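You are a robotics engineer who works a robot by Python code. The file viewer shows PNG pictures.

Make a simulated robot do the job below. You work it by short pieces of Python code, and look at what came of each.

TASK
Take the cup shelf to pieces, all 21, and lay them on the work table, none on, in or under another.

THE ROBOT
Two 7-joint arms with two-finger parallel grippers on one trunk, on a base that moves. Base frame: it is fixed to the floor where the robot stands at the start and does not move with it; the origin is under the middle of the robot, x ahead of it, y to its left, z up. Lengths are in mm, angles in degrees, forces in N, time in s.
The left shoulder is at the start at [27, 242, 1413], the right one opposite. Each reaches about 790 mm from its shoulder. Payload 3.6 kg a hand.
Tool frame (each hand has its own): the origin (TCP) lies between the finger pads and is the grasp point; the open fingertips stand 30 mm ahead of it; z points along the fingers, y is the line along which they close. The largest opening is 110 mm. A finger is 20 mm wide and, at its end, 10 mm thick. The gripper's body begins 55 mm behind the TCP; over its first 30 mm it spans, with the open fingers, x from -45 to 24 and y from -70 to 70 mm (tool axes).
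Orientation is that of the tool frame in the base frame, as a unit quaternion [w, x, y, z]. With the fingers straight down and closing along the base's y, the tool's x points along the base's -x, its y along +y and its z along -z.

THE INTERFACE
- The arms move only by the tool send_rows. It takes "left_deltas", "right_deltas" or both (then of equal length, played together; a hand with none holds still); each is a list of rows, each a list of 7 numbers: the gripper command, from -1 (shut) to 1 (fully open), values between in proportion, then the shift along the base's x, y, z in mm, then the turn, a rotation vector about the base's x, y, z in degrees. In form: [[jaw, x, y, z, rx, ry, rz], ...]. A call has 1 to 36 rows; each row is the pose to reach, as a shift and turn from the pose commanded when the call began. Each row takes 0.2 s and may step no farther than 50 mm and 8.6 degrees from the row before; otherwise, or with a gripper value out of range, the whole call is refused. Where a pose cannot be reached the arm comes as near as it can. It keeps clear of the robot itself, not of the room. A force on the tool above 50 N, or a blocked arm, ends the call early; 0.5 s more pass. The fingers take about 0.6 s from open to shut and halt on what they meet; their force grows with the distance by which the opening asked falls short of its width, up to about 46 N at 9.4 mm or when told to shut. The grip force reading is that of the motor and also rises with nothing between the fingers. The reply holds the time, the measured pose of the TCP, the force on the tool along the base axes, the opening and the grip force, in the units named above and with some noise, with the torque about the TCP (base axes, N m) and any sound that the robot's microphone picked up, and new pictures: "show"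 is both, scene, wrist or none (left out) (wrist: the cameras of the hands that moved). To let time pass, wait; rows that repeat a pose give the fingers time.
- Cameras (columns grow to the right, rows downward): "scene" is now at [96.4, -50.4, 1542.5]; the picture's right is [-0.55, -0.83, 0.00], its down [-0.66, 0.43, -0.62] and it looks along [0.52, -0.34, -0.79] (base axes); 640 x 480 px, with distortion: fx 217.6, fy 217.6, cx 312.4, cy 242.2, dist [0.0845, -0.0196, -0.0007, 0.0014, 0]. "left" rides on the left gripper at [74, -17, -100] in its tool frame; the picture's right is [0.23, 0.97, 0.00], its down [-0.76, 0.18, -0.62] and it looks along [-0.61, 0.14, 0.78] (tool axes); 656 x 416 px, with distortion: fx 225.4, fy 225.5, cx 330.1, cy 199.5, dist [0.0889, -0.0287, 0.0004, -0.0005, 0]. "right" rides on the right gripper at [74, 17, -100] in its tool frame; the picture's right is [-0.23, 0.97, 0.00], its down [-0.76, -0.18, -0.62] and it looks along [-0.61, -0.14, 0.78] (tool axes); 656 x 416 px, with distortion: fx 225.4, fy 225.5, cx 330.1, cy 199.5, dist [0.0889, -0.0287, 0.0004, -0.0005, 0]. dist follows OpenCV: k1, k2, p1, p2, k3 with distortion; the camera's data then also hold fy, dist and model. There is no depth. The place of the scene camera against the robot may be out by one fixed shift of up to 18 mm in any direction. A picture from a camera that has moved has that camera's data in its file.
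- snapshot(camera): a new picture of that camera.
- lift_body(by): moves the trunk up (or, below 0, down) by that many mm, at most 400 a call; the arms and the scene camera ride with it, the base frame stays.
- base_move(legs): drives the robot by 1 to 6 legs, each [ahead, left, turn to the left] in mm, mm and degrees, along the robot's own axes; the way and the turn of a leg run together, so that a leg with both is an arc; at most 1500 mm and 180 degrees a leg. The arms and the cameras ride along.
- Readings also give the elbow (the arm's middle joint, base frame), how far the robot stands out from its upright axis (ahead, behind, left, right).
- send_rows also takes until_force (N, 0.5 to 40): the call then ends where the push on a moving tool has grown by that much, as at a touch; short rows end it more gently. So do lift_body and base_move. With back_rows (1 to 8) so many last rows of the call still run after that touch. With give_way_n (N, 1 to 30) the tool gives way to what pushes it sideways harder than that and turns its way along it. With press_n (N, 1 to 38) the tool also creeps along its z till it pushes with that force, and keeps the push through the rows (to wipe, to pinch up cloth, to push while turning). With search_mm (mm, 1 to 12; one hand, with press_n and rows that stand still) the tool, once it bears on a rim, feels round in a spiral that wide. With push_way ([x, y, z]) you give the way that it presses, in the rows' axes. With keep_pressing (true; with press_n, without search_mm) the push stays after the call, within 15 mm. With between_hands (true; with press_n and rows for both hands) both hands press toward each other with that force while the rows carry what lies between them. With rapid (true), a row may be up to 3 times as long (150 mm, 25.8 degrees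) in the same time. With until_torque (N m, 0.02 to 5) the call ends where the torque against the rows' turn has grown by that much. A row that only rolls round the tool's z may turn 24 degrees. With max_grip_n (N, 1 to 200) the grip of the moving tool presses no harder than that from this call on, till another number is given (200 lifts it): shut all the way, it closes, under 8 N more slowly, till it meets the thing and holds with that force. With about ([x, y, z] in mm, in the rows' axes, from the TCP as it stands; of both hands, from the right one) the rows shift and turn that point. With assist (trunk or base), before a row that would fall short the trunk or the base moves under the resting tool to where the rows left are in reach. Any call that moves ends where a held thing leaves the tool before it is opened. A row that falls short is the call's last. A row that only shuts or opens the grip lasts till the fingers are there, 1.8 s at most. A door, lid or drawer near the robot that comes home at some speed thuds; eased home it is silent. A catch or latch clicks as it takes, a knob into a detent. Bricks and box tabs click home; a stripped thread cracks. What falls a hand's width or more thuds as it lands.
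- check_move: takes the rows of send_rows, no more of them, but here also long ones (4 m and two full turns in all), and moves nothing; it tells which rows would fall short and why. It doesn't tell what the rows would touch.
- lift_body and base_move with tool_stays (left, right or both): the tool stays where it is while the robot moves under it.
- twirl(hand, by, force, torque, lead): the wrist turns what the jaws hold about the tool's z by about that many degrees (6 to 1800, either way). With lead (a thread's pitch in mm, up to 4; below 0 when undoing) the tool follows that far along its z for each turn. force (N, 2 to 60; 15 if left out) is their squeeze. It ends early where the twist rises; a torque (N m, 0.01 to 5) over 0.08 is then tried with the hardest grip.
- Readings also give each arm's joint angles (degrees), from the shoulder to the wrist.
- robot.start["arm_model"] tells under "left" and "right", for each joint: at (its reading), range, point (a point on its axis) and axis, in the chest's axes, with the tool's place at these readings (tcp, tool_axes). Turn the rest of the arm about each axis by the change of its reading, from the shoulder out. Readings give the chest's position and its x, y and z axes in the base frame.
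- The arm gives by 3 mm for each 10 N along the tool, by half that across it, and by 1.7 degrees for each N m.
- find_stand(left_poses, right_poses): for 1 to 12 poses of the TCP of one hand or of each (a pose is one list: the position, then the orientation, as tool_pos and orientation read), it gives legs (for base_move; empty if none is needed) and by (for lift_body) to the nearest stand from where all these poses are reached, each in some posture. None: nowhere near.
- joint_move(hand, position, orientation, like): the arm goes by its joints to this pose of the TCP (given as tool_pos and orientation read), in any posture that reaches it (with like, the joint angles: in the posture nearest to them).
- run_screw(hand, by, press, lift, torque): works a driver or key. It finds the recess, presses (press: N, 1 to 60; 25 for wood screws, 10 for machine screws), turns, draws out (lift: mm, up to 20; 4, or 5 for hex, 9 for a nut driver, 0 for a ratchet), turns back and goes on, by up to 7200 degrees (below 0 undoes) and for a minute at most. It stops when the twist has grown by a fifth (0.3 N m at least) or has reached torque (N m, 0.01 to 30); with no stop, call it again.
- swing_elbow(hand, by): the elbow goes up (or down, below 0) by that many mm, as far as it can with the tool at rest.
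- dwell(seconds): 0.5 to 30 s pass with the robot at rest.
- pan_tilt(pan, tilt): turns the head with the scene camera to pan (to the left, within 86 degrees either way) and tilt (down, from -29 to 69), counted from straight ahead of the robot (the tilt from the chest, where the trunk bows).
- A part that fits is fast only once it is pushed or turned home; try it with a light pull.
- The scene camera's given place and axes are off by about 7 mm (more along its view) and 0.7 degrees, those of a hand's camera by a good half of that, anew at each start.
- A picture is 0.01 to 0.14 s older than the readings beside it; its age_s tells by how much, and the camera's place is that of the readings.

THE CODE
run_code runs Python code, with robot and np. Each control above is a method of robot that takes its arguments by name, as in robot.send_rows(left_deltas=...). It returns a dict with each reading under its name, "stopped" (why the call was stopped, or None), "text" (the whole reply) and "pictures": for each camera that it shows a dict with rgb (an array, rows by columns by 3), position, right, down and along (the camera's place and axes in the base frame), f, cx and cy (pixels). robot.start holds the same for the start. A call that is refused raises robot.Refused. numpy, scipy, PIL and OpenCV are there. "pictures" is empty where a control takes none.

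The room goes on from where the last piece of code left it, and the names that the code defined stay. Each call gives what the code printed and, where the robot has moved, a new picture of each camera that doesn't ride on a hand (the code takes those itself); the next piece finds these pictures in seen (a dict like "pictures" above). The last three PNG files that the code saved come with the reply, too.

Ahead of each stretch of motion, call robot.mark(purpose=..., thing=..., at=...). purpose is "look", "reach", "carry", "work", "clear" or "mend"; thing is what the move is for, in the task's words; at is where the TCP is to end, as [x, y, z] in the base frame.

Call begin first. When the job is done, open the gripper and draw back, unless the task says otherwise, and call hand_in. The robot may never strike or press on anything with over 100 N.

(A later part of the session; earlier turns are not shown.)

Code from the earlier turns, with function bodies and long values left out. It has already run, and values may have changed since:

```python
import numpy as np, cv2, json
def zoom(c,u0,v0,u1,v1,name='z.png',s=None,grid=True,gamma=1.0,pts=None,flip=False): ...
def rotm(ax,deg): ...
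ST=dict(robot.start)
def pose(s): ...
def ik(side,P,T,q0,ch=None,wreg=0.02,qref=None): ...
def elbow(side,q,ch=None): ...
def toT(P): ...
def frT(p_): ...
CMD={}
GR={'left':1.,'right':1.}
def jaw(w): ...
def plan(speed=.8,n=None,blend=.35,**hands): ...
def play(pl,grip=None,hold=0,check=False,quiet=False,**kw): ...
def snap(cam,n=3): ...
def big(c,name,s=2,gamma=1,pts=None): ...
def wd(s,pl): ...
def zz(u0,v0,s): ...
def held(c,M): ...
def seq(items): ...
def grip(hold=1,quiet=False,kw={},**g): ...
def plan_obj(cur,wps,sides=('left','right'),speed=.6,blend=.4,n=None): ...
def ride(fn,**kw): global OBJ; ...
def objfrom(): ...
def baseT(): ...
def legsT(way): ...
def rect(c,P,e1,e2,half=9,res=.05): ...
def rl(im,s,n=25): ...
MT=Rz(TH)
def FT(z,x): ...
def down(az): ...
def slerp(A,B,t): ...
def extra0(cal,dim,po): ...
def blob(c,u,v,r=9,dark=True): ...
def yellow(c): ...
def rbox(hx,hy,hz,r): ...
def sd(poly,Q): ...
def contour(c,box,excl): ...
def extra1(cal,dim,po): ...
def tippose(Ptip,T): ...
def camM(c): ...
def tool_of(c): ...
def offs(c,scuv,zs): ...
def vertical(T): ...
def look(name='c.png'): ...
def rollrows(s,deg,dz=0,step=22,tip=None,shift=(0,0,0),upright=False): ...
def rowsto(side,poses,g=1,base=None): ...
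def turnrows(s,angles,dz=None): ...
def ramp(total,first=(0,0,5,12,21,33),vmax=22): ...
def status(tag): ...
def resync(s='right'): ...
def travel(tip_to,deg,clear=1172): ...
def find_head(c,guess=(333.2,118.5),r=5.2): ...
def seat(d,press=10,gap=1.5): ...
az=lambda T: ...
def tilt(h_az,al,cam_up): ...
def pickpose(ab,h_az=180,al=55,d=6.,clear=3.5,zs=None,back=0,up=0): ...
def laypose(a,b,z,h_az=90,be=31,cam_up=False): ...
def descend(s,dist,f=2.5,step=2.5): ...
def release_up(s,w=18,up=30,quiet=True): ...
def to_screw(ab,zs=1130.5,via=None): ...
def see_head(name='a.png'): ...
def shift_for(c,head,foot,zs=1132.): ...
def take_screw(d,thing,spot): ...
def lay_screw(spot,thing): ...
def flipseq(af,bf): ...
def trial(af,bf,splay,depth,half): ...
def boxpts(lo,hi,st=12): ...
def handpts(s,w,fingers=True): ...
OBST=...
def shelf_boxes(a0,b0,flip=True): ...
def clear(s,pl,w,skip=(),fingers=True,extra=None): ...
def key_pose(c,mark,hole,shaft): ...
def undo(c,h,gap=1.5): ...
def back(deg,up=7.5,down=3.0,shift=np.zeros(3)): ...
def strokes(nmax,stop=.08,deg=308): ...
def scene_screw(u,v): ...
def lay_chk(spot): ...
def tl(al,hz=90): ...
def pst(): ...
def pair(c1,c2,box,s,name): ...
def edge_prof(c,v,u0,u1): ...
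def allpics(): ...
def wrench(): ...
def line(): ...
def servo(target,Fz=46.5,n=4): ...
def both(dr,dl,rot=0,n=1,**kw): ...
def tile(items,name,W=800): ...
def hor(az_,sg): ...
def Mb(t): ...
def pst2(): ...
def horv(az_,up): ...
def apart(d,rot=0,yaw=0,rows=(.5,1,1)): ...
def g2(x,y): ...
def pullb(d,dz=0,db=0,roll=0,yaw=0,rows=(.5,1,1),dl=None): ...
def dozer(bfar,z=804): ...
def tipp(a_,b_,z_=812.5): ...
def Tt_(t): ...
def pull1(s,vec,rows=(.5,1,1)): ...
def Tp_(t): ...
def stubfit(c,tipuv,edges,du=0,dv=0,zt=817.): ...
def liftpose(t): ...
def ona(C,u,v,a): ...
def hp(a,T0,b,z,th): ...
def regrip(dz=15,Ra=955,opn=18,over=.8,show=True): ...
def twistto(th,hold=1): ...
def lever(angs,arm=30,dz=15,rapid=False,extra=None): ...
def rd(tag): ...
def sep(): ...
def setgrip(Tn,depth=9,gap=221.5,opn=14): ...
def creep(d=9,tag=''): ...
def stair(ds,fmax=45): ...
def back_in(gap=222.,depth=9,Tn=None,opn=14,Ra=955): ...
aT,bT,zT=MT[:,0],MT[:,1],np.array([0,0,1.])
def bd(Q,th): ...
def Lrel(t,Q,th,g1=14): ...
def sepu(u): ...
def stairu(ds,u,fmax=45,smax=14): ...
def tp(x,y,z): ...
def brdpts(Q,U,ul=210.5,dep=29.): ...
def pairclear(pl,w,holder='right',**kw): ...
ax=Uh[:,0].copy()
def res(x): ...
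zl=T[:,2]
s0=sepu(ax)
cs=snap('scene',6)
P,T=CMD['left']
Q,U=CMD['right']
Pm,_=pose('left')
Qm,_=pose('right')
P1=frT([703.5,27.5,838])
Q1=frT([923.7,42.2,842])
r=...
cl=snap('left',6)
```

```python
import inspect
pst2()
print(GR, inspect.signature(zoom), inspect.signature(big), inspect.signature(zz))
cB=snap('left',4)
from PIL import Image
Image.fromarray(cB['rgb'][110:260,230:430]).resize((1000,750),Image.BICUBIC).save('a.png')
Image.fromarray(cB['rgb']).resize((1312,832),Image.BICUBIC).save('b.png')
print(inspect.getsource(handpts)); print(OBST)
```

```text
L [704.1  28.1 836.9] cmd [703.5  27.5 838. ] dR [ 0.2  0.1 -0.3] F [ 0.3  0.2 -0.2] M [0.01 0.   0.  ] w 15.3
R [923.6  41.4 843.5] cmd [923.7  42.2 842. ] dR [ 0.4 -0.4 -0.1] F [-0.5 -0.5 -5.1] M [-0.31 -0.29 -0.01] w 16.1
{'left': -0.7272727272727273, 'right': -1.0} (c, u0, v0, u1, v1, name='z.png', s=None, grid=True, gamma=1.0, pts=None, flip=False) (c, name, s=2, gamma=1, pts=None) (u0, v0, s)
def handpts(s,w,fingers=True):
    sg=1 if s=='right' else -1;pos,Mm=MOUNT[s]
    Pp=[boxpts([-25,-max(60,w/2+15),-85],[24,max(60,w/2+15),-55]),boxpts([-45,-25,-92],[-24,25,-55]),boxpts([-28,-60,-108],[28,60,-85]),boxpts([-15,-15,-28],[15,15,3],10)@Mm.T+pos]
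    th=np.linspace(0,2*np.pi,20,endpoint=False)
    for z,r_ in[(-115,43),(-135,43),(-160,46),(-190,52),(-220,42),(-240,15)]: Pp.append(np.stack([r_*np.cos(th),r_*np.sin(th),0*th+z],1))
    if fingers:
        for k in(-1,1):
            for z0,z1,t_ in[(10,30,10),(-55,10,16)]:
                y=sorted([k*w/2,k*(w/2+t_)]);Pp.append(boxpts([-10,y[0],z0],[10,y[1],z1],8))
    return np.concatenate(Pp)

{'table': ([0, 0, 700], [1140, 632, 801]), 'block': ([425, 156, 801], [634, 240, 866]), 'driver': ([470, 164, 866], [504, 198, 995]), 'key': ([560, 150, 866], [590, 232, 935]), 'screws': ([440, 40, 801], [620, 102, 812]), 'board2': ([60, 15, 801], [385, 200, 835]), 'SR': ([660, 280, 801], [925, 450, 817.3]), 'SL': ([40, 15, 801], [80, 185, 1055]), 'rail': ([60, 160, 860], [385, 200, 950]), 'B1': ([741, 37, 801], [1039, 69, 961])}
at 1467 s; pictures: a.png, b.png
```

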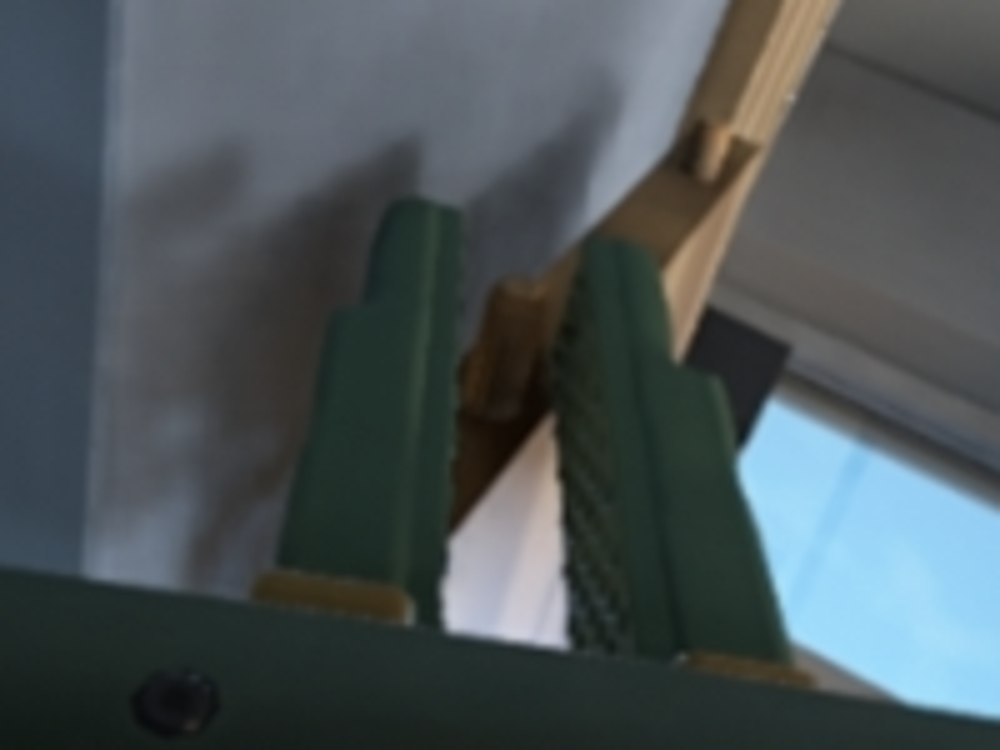

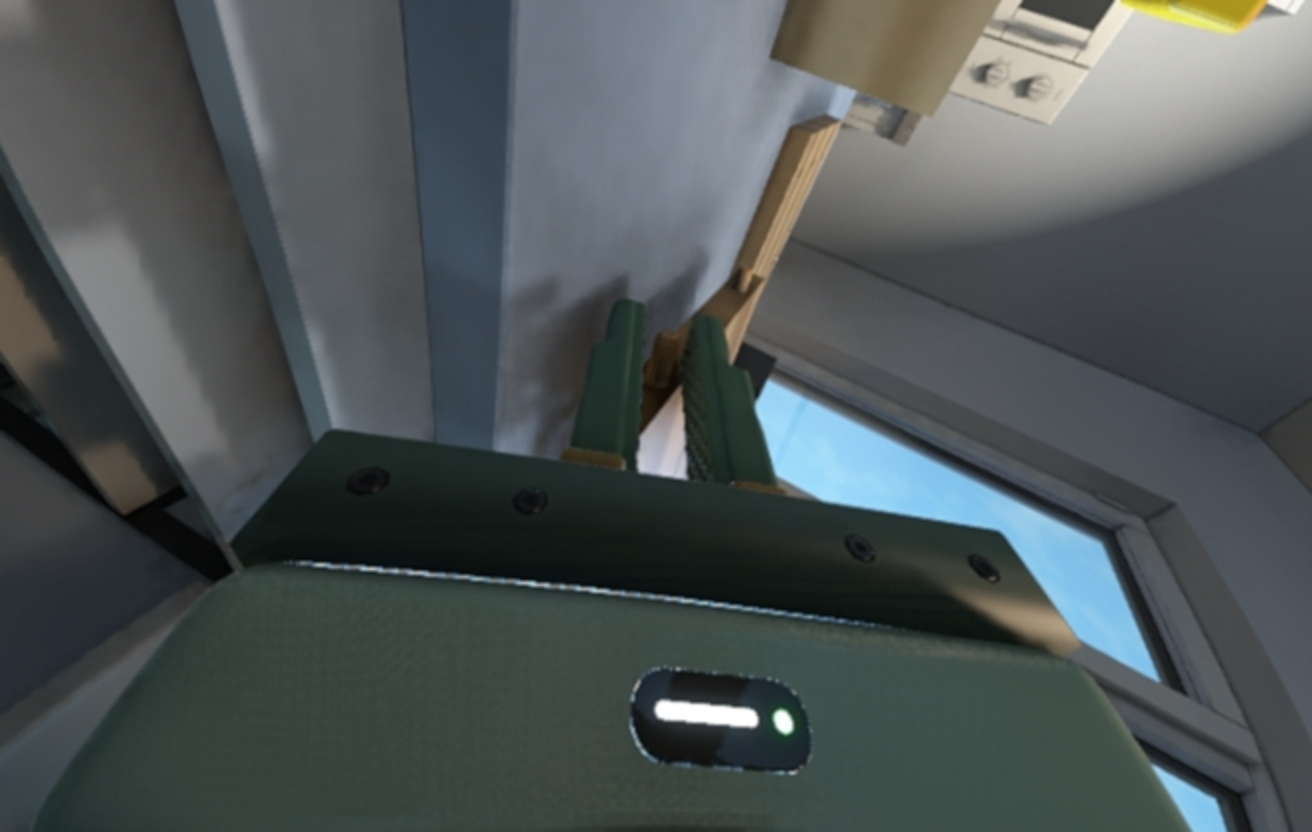

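```python
robot.mark(purpose='work',thing='dowel',at=(CMD['left'][0]-ax*18).round().tolist())
r=grip(left=-1,quiet=True); pst2()
r=stairu([3,5.5,7.5,9,10.5,12],ax,smax=9)
pst2()
cB=snap('left',3)
Image.fromarray(cB['rgb'][110:260,230:430]).resize((1000,750),Image.BICUBIC).save('a.png')
```

```text
L [704.2  28.2 837.1] cmd [703.5  27.5 838. ] dR [ 0.1  0.3 -0.4] F [ 1.2 -0.9 -0.3] M [ 0.05 -0.02 -0.3 ] w 5.9
R [923.3  41.5 843.3] cmd [923.7  42.2 842. ] dR [ 0.4 -0.3  0. ] F [-1.1 -0.1 -5.5] M [-0.29 -0.33  0.26] w 16.1
3 1468.1 slip 0.9 F 9.6 FL [9.6 1.  0.1] FR [-9.9 -1.1 -4.7] w 5.9 None
5.5 1468.8 slip 1.1 F 16.4 FL [16.3  2.8  0.8] FR [-15.5  -2.5  -4.1] w 5.9 None
7.5 1469.2 slip 3.5 F 23.3 FL [23.3 -0.9  0.4] FR [-22.4   0.8  -5.9] w 5.9 None
9 1469.8 slip 10.7 F 7.5 FL [ 7.5 -1.3  0.2] FR [-7.8  0.  -5.6] w 5.9 None
L [698.8  27.6 836.4] cmd [694.5  27.5 837.5] dR [-0.  -0.3 -0.8] F [ 7.5 -1.3  0.2] M [-0.02 -0.12 -0.21] w 5.9
R [928.7  42.3 841.7] cmd [932.7  42.2 842.5] dR [0.5 0.1 0.2] F [-7.8  0.  -5.6] M [-0.28 -0.2   0.02] w 16.1
at 1470 s; pictures: scene, a.png
```

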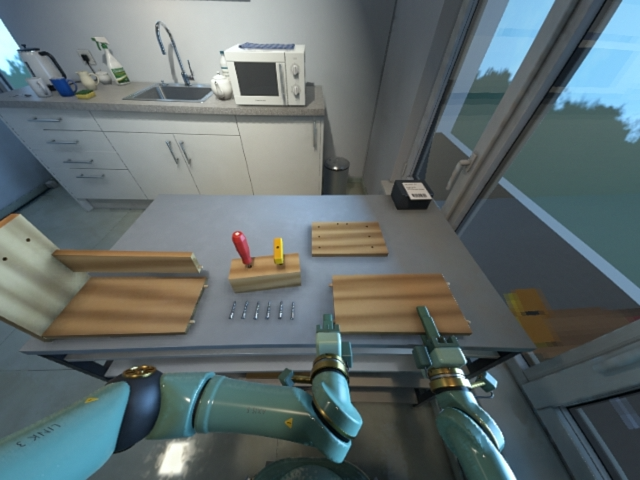

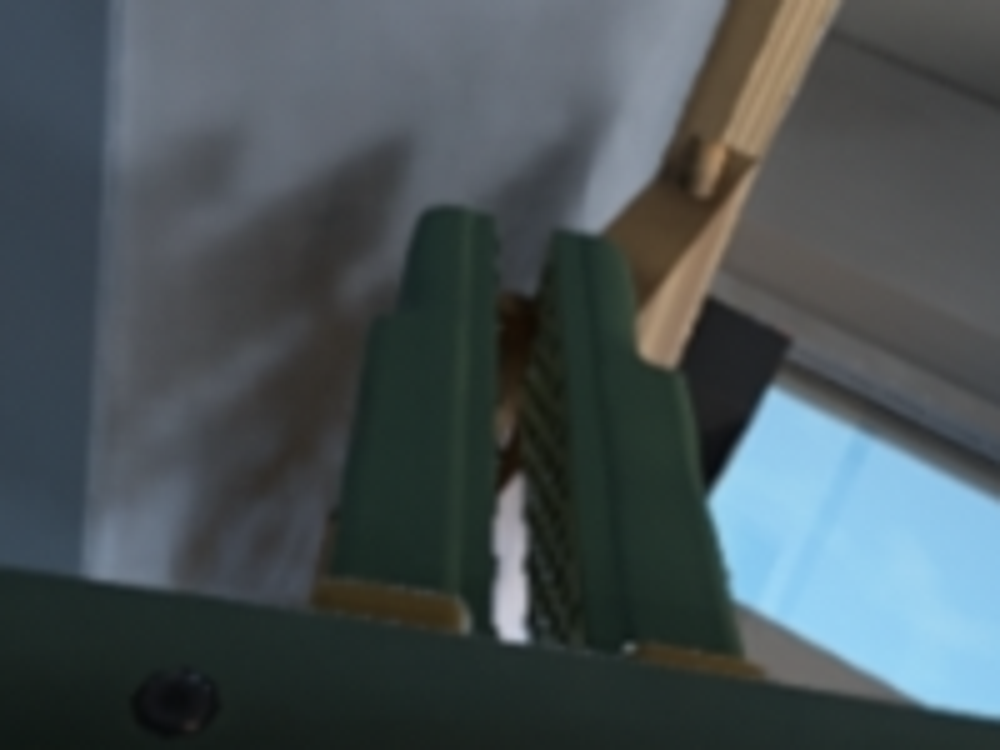

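```python
P,T=CMD['left'];Q,U=CMD['right']
robot.mark(purpose='work',thing='dowel',at=(P-ax*22).round().tolist())
r=play({'left':[(P-ax*d,T) for d in(3,8,15,22)],'right':[(Q+ax*d,U) for d in(1,2,2,2)]},quiet=True);print(r['stopped'],r['clock']);pst2()
cB=snap('left',3)
Image.fromarray(cB['rgb'][110:260,230:430]).resize((1000,750),Image.BICUBIC).save('a.png')
cR=snap('right',3);cS=snap('scene',3)
Image.fromarray(cS['rgb'][270:370,280:400]).resize((1080,900),Image.BICUBIC).save('b.png')
Image.fromarray(cR['rgb']).resize((1312,832),Image.BICUBIC).save('c.png')
```

```text
None 1470.9
L [671.6  27.6 833.4] cmd [672.6  27.5 836.1] dR [-0.   0.1 -0.1] F [-0.7 -0.5  0.4] M [ 0.02  0.01 -0.01] w 5.9
R [934.7  42.1 843.1] cmd [934.7  42.2 842.7] dR [ 0.5 -0.4  0. ] F [-0.1  0.2 -4.9] M [-0.3  -0.31 -0.01] w 16.1
at 1471 s; pictures: scene, a.png, b.png, c.png
```

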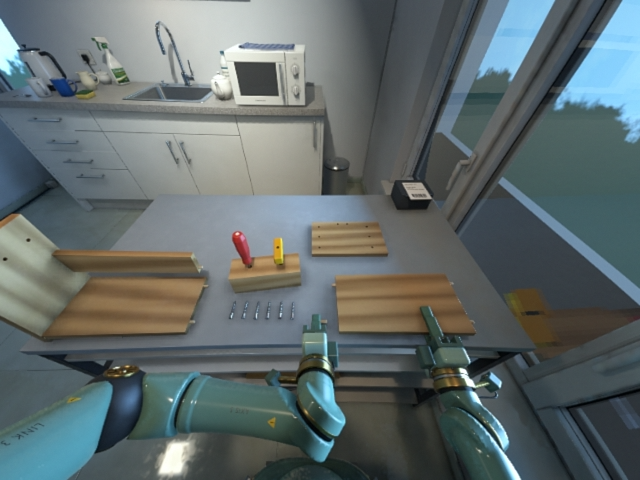

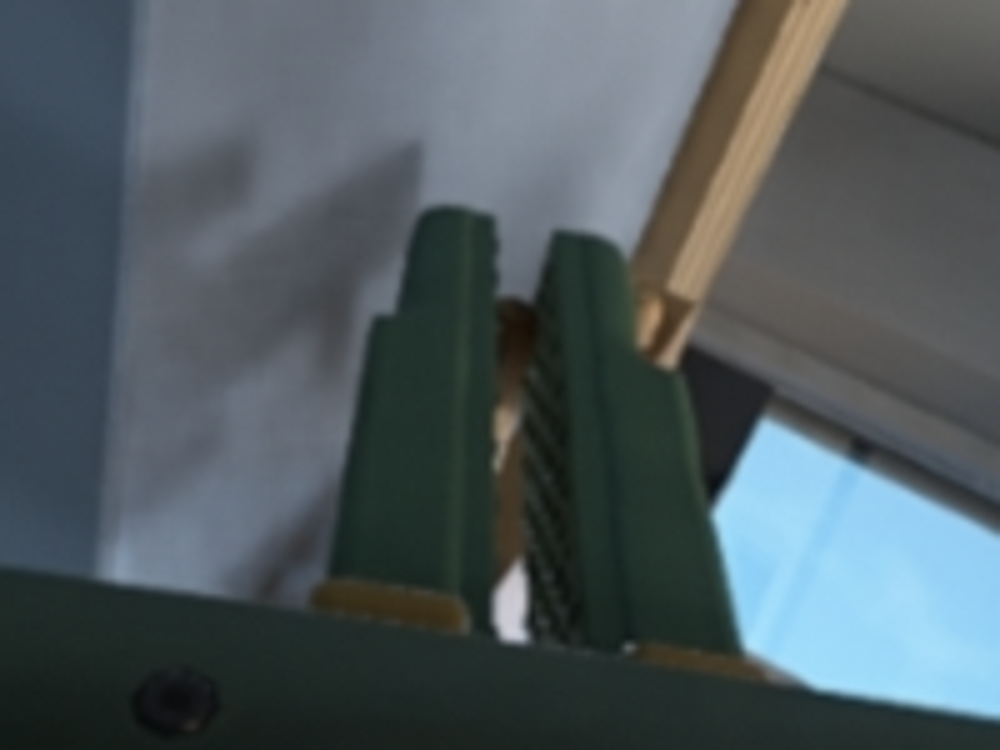

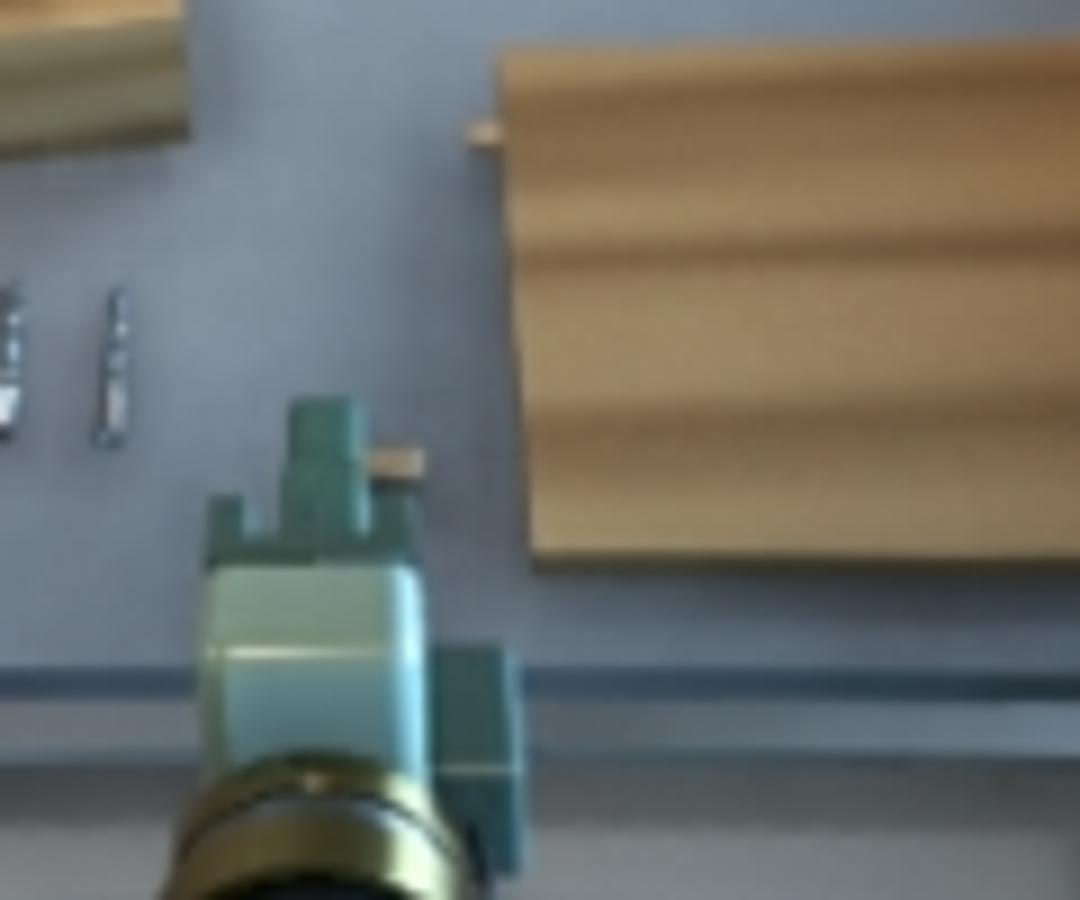

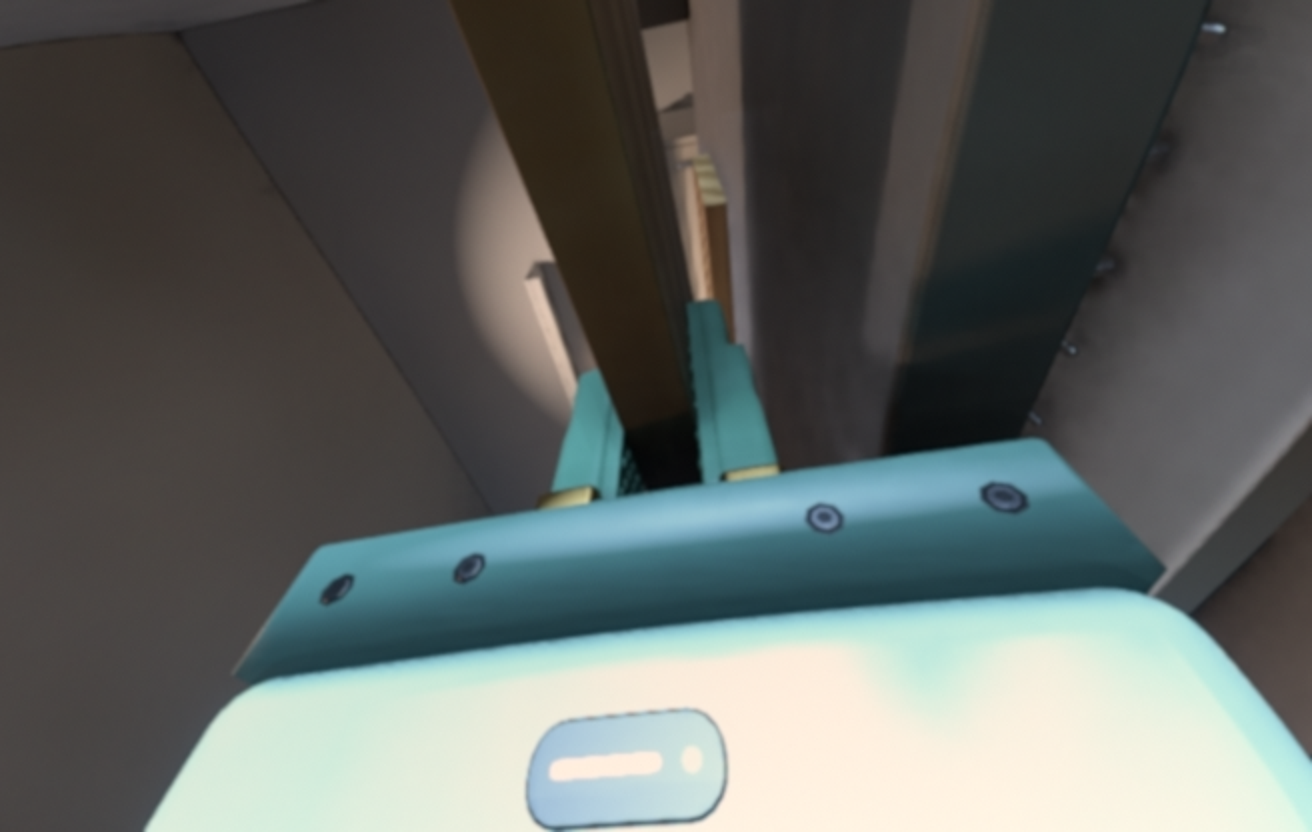

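```python
print((MT.T@down(270)).round(2)); print((MT.T@CMD['right'][1]).round(2)); print(ST['left_joint angles'],ST['right_joint angles'])
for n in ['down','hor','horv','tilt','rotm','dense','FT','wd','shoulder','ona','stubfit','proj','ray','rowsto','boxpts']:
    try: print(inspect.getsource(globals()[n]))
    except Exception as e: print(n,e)
am=robot.start['arm_model']
print({k:(v if k!='joints' else None) for k,v in am['left'].items()} if isinstance(am['left'],dict) else am['left'])
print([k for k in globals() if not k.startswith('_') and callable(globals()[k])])
```

```text
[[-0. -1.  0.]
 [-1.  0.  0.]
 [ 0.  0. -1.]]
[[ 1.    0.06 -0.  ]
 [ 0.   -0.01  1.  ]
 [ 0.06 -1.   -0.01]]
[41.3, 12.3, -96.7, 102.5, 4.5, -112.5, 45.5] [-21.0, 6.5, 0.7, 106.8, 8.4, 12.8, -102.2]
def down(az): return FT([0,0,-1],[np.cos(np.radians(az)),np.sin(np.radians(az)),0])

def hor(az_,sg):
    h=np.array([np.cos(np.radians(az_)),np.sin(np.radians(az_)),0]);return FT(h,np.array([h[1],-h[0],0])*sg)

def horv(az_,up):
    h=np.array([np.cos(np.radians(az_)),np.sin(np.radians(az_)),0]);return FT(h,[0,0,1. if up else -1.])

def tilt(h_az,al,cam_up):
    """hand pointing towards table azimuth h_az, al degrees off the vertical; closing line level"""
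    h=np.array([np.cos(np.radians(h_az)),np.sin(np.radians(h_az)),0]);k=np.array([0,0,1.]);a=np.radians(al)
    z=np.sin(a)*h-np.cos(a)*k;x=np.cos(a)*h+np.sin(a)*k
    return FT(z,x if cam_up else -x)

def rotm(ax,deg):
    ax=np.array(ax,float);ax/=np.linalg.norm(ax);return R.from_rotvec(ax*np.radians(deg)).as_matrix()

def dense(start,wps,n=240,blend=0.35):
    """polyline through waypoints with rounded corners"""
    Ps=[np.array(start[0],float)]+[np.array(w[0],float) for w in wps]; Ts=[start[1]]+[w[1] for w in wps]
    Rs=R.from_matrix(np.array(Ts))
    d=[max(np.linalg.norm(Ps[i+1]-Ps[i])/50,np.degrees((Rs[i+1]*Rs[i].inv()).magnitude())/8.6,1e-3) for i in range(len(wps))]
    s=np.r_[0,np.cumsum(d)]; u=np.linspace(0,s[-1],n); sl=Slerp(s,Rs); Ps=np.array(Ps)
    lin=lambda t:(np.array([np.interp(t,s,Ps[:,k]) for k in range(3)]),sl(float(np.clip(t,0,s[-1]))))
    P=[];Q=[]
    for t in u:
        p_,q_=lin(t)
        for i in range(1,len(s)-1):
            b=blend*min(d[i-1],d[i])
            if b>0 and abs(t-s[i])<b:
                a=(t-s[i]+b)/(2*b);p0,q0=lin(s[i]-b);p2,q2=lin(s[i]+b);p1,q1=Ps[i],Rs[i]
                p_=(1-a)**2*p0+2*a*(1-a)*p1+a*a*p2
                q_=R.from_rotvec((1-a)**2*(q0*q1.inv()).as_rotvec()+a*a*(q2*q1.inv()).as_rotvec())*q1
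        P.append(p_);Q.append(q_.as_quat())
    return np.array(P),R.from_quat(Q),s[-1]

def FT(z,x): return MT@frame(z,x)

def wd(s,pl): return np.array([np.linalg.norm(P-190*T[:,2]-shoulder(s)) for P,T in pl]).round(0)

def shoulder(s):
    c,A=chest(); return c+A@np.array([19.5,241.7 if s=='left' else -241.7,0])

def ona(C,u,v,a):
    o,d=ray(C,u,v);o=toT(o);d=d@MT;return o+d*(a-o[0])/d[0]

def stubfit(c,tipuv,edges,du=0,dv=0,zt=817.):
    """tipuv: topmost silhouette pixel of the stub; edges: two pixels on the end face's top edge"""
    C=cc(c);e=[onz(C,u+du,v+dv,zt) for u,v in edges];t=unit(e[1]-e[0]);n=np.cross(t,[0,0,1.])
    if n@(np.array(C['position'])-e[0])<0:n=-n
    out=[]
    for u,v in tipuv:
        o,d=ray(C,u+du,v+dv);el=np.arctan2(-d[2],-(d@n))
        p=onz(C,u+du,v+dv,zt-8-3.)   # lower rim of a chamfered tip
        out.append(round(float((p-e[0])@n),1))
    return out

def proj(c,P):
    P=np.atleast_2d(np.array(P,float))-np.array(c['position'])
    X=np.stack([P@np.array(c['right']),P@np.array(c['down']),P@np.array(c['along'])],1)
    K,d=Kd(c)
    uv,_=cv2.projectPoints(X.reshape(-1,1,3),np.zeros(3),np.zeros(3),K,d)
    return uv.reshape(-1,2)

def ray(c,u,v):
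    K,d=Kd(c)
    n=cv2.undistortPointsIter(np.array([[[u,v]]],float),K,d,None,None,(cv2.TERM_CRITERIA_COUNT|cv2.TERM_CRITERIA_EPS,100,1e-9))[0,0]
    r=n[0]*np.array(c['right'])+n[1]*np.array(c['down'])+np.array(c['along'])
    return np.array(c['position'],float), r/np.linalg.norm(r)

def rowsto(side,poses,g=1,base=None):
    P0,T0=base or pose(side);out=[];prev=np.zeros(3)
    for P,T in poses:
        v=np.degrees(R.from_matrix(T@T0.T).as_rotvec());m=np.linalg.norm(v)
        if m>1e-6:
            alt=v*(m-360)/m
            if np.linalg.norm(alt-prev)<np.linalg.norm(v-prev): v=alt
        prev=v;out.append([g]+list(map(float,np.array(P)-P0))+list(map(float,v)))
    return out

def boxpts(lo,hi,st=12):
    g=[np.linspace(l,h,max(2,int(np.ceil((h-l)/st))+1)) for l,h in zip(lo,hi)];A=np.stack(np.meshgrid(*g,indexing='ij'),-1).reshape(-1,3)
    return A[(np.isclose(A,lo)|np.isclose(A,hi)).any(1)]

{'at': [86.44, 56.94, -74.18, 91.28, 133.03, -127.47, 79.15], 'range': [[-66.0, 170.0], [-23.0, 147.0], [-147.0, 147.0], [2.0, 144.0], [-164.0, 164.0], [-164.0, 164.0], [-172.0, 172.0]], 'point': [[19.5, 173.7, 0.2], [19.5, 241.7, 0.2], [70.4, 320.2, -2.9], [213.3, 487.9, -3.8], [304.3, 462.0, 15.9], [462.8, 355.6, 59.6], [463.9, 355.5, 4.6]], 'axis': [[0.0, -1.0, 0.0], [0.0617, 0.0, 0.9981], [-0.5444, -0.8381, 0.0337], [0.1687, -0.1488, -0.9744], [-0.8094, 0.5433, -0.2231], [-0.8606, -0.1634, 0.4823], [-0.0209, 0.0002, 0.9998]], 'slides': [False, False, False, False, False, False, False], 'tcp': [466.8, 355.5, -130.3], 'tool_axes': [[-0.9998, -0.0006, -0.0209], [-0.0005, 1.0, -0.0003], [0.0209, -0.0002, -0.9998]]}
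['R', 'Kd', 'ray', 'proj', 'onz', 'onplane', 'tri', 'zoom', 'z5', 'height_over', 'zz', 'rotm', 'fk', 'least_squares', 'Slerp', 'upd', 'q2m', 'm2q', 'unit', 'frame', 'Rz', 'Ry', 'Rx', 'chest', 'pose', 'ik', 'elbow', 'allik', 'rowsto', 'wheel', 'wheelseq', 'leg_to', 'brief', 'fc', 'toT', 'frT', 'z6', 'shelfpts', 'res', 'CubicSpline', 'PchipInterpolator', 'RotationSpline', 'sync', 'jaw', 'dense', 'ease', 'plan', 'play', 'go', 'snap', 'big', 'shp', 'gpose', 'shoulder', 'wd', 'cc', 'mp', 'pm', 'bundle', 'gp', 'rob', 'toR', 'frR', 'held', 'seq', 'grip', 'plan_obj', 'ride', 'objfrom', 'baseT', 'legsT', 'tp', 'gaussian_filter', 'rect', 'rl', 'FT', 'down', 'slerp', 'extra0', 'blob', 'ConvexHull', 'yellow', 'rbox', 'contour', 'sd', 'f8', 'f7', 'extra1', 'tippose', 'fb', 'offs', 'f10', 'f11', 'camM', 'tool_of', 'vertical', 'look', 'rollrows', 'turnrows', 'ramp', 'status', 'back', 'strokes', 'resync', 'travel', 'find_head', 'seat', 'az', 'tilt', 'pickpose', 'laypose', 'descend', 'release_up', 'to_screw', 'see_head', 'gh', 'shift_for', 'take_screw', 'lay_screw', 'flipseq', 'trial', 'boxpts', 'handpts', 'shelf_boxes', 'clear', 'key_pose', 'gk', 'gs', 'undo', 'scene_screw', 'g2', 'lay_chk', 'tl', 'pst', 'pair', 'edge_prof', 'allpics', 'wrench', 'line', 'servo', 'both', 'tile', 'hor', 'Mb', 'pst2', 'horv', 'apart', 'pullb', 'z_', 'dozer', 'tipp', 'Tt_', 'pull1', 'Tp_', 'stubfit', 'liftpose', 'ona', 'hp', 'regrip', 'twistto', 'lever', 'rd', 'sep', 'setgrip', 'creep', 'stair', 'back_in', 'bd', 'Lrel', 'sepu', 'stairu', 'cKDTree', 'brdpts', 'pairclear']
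at 1471 s; pictures: none, as the robot has not moved
```

```python
T270=down(270)
wp=[(frT([660,45,880]),slerp(CMD['left'][1],T270,.45)),(frT([655,62,870]),T270),(frT([655,62,838]),T270)]
pl=plan(left=wp)
print(len(pl['left']),play(pl,check=True)); print(clear('left',pl['left'],6,skip=('B1',)),wd('left',pl['left']))
print(pairclear({'left':pl['left'],'right':[CMD['right']]*len(pl['left'])},6))
```

```text
21 every row is in reach
{'table': (7, 20), 'screws': (22, 20)} [422. 421. 419. 417. 415. 414. 414. 415. 418. 421. 426. 431. 437. 443. 448. 454. 459. 464. 470. 475. 477.]
[(32, 20), (32, 20), (33, 20), (34, 20), (34, 20), (36, 20), (39, 20), (43, 20), (46, 20), (49, 20), (50, 20), (51, 20), (52, 20), (52, 20), (52, 20), (52, 20), (50, 20), (49, 20), (45, 20), (42, 20), (42, 20)]
at 1471 s; pictures: scene
```

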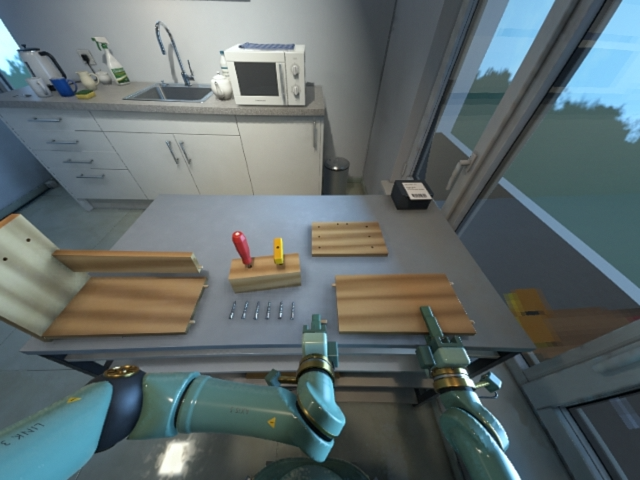

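```python
robot.mark(purpose='carry',thing='dowel',at=frT([655,62,832]).round().tolist())
pl=plan(left=[(frT([660,45,875]),slerp(CMD['left'][1],T270,.45)),(frT([655,62,860]),T270),(frT([655,62,837]),T270)],speed=.95)
r=play(pl,quiet=True);print(r['stopped'])
r=descend('left',9,f=2.5);pst2()
c0=snap('left',3)
robot.mark(purpose='clear',thing='dowel',at=frT([655,62,833]).round().tolist())
P,T=CMD['left']
r=play({'left':[(P+[0,0,.7],T)]*4},grip={'left':[jaw(8),jaw(11),jaw(12),jaw(12)]},quiet=True);pst2()
c1=snap('left',3)
Image.fromarray(np.concatenate([c0['rgb'][110:260,260:400],c1['rgb'][110:260,260:400]],1)).resize((1400,750),Image.BICUBIC).save('a.png')
cS=snap('scene',3);Image.fromarray(cS['rgb'][270:370,260:380]).resize((1080,900),Image.BICUBIC).save('b.png')
```

```text
None
t=1476.9 stopped=stopped in row 4 (left hand): the force on the tool changed by as much as was asked; the commanded pose now lies on the row's line, as far along as the tool got
L p=[1005.1, -834.9, 830.9] F=[0.3, -1.1, 0.1] M=[0.02, -0.01, -0.01] w=5.9 g=46.1 q=[50, 8, -65, 87, 84, -122, 107]
R p=[1269.3, -929.6, 843.1] F=[0.7, 0.9, -5.9] M=[-0.36, -0.22, -0.03] w=16.1 g=45.3 q=[-21, 6, 1, 107, 8, 13, -102]
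left joints allow a turn about the tool's z of: [280.0, -70.0]
stops so far: 4, the hardest at 78 N
stopped in row 4 (left hand): the force on the tool changed by as much as was asked; the commanded pose now lies on the row's line, as far along as the tool got
L [654.8  63.3 830.9] cmd [654.8  63.3 830.9] dR [0. 0. 0.] F [ 0.6 -1.   0.1] M [ 0.02 -0.   -0.01] w 5.9
R [934.7  42.1 843.1] cmd [934.7  42.2 842.7] dR [ 0.5 -0.4  0. ] F [ 0.4  1.1 -5.9] M [-0.29 -0.31 -0.03] w 16.1
L [654.3  63.4 830.9] cmd [654.8  63.3 831.6] dR [-0.2  0.1  0. ] F [ 1.1 -0.2  0.6] M [0.02 0.01 0.01] w 11.7
R [934.6  42.2 843. ] cmd [934.7  42.2 842.7] dR [ 0.5 -0.4  0. ] F [ 0.6  0.2 -6. ] M [-0.27 -0.3  -0.04] w 16.1
at 1478 s; pictures: scene, a.png, b.png
```

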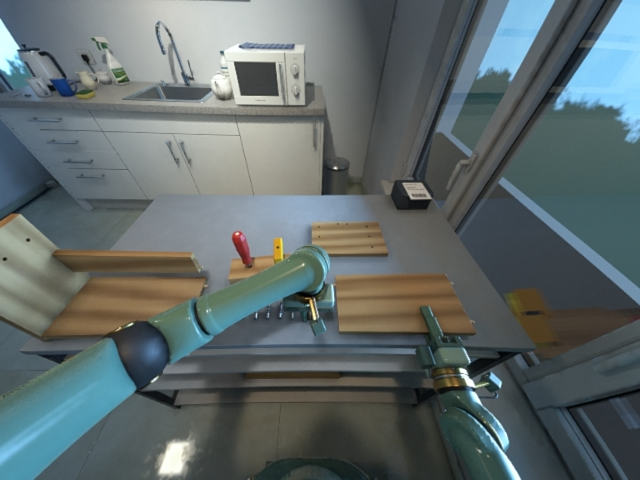

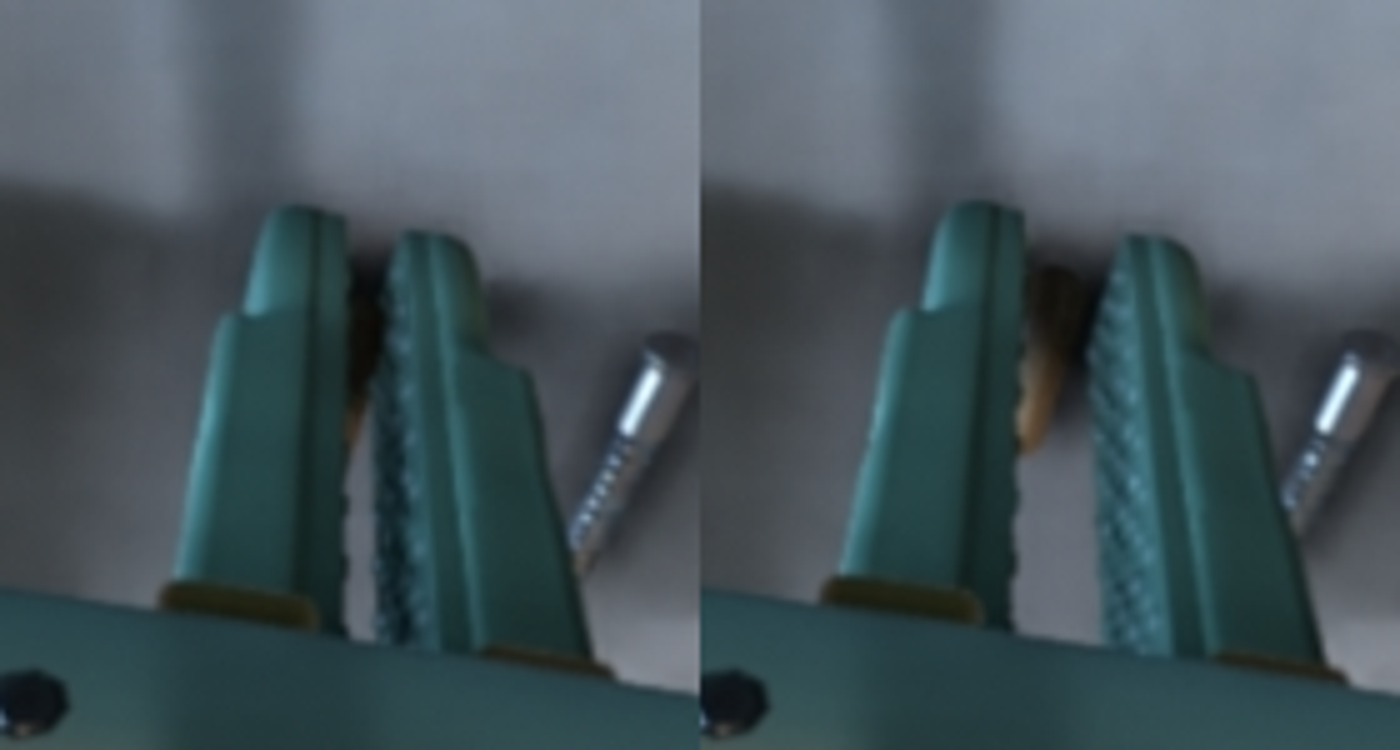

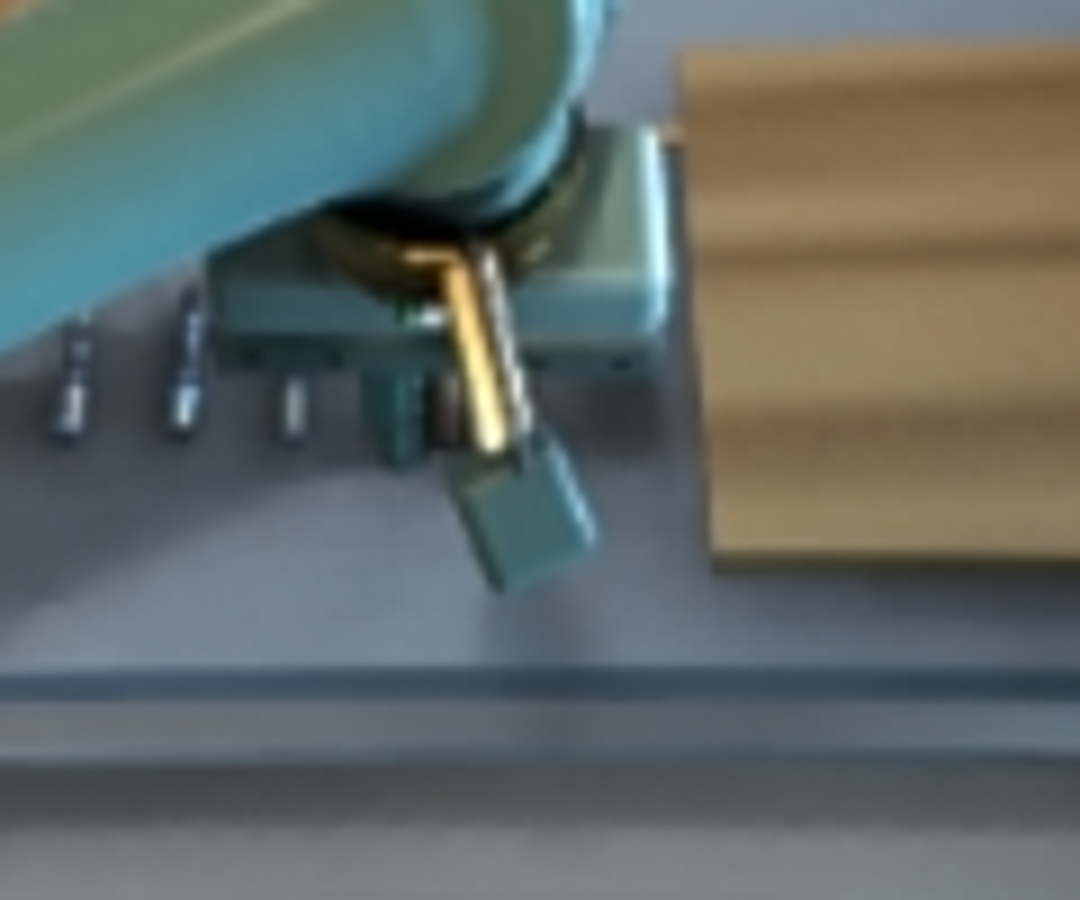

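```python
aH,bH,zH=MT[:,0],MT[:,1],MT[:,2]
def UH(az): # right hand level, pointing to az, camera (tool x) 90 deg clockwise of it
    h=np.array([np.cos(np.radians(az)),np.sin(np.radians(az)),0]);return FT(h,[h[1],-h[0],0])
FLIP=np.diag([-1.,1,-1])
def leverrows(P,T,piv,angs,sg=1):
    # swing the wrist towards the board about the corner; board lies on tool -x side when sg=1
    return [(piv+rotm(T[:,1],sg*th)@(P-piv),rotm(T[:,1],sg*th)@T) for th in angs]
for az_,Lp in [(180,(690,10,1030)),(190,(690,10,1030)),(170,(700,20,1030)),(180,(690,10,1000)),(175,(700,20,1010))]:
    U=UH(az_);T=U@FLIP;P=frT(Lp);Q=P-118*U[:,2]+221*U[:,0]
    piv=P+T@np.array([-10,0,-12.])
    lr=leverrows(P,T,piv,[12,25]); 
    P0,T0=CMD['left']
    pl=plan(left=[(P0+[0,0,40],T0),(frT([640,20,960]),slerp(T0,T,.6)),(P-25*U[:,0]-20*T[:,2],T),(P,T)]+lr,right=[(CMD['right'][0]+[0,0,60],CMD['right'][1]),(Q,U)],speed=.95)
    print(az_,Lp,toT(Q).round(),'wristdir',((lr[-1][1][:,2])@MT).round(2),wd('right',[(Q,U)]),wd('left',[(P,T),lr[-1]]),play(pl,check=True)[:300],clear('left',pl['left'],16,skip=('B1',)))
```

```text
180 (690, 10, 1030) [ 808.  231. 1030.] wristdir [ 0.91 -0.42  0.  ] [577.] [375. 444.] every row is in reach {'table': (6, 0), 'screws': (17, 0), 'driver': (36, 19)}
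190 (690, 10, 1030) [ 768.  248. 1030.] wristdir [ 0.97 -0.26  0.  ] [619.] [349. 414.] right hand would fall short: row 19, 20 (row 19: the arm is stretched; short by 6.0 mm and 2.0 degrees; the last pose is in reach with the trunk moved by -150.0 mm; with assist the robot looks for a place from which the rows are in reach) {'table': (6, 0), 'screws': (17, 0)}
170 (700, 20, 1030) [ 855.  217. 1030.] wristdir [ 0.82 -0.57  0.  ] [543.] [415. 485.] every row is in reach {'table': (6, 0), 'screws': (17, 0), 'driver': (20, 17)}
180 (690, 10, 1000) [ 808.  231. 1000.] wristdir [ 0.91 -0.42  0.  ] [587.] [391. 457.] every row is in reach {'table': (6, 0), 'screws': (17, 0), 'driver': (28, 19)}
175 (700, 20, 1010) [ 837.  230. 1010.] wristdir [ 0.87 -0.5   0.  ] [573.] [410. 478.] every row is in reach {'table': (6, 0), 'screws': (17, 0), 'driver': (18, 18), 'key': (38, 19)}
at 1478 s; pictures: scene
```

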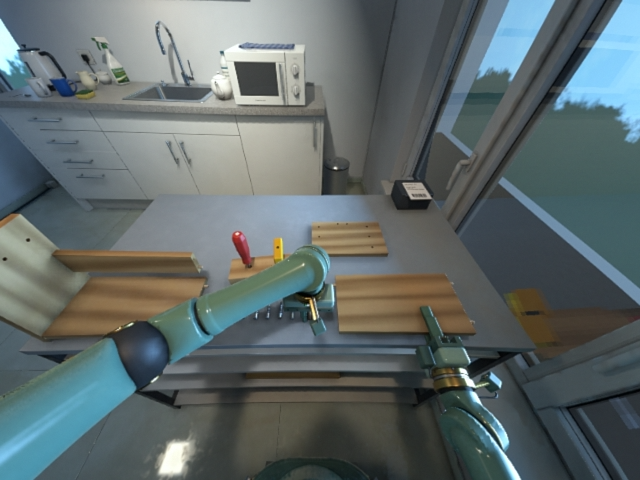

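```python
U=UH(178);T=U@FLIP;Pn=frT([705,12,1020]);Q=Pn-118*U[:,2]+221*U[:,0]
P0,T0=CMD['left'];Q0,U0=CMD['right']
pl=plan(left=[(P0+[0,0,45],T0),(frT([625,15,950]),slerp(T0,T,.6)),(Pn-22*U[:,0]-25*T[:,2],T),(Pn-14*U[:,0],T)],right=[(Q0+[0,0,40]+aH*5,U0),(frT([905,190,990]),slerp(U0,U,.7)),(Q,U),(Q,U)],speed=.95)
print(len(pl['left']),play(pl,check=True),clear('left',pl['left'],20,skip=('B1',)),clear('right',pl['right'],16,skip=('B1',)))
print(pairclear(pl,20))
def simarm(s,rows):
    q=np.array(ST[s+'_joint angles'],float);out=[]
    for P_,T_ in rows:
        q,e=ik(s,P_,T_,q);out.append((q.copy(),e,toT(elbow(s,q))))
    return out
for s in('left','right'):
    o=simarm(s,pl[s]);print(s,o[-1][0].round(),max(x[1] for x in o).round(1),[x[2].round().tolist() for x in o[::5]])
pl_next=pl
```

```text
16 every row is in reach {'table': (8, 0), 'screws': (15, 0)} {'table': (13, 0)}
[(36, 27), (39, 47), (41, 67), (44, 80), (44, 94), (45, 108), (46, 122), (47, 136), (44, 150), (42, 164), (36, 177), (28, 188), (21, 197), (17, 205), (11, 210), (11, 211)]
left [ 15.   6. -23. 113. 110. -81.  53.] 0.0 [[403.0, -78.0, 1001.0], [331.0, -117.0, 980.0], [325.0, -210.0, 932.0], [398.0, -237.0, 911.0]]
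right [ 73.  33. -81.  45. -35.  92. -44.] 0.0 [[938.0, -427.0, 929.0], [1111.0, -332.0, 986.0], [1146.0, -156.0, 1093.0], [1048.0, -52.0, 1109.0]]
at 1478 s; pictures: scene
```

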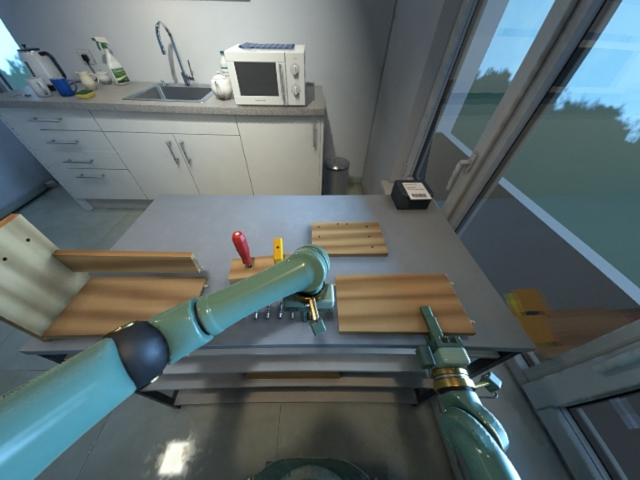

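```python
robot.mark(purpose='reach',thing='dowel',at=(Pn-14*U[:,0]).round().tolist())
pl={'left':[CMD['left']]+pl_next['left'],'right':[CMD['right']]+pl_next['right']}
r=play(pl,grip={'left':[jaw(18),jaw(20)]},hold=1);pst2();print(ST['stands out'])
cA=snap('left',3);cS=snap('scene',3)
Image.fromarray(cA['rgb'][110:260,230:430]).resize((1000,750),Image.BICUBIC).save('a.png')
Image.fromarray(cS['rgb'][180:400,240:480]).resize((1200,1100),Image.BICUBIC).save('b.png')
```

```text
t=1482.8 stopped=None
L p=[1036.7, -911.5, 1020.7] F=[0.0, -0.5, 0.5] M=[-0.01, 0.01, 0.01] w=19.8 g=0.1 q=[15, 7, -24, 114, 110, -79, 53]
R p=[1218.8, -722.3, 1018.8] F=[-0.6, -1.0, -5.9] M=[0.23, -0.35, 0.01] w=16.1 g=46.3 q=[75, 34, -85, 47, -30, 90, -46]
left joints allow a turn about the tool's z of: [110.0, -180.0]
right joints allow a turn about the tool's z of: [240.0, -130.0]
stops so far: 4, the hardest at 78 N
L [ 705.6   -2.2 1020.7] cmd [ 704.5   -2.  1020. ] dR [-0.1  0.3 -0. ] F [ 0.1 -0.5  0.5] M [-0.01  0.01  0.01] w 19.8
R [ 830.9  228.6 1018.8] cmd [ 830.6  228.7 1020. ] dR [ 0.5  0.1 -0.1] F [-0.3 -1.1 -5.9] M [ 0.31 -0.28  0.01] w 16.1
[694.0, 319.0, 331.0, 455.0]
at 1483 s; pictures: scene, a.png, b.png
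```

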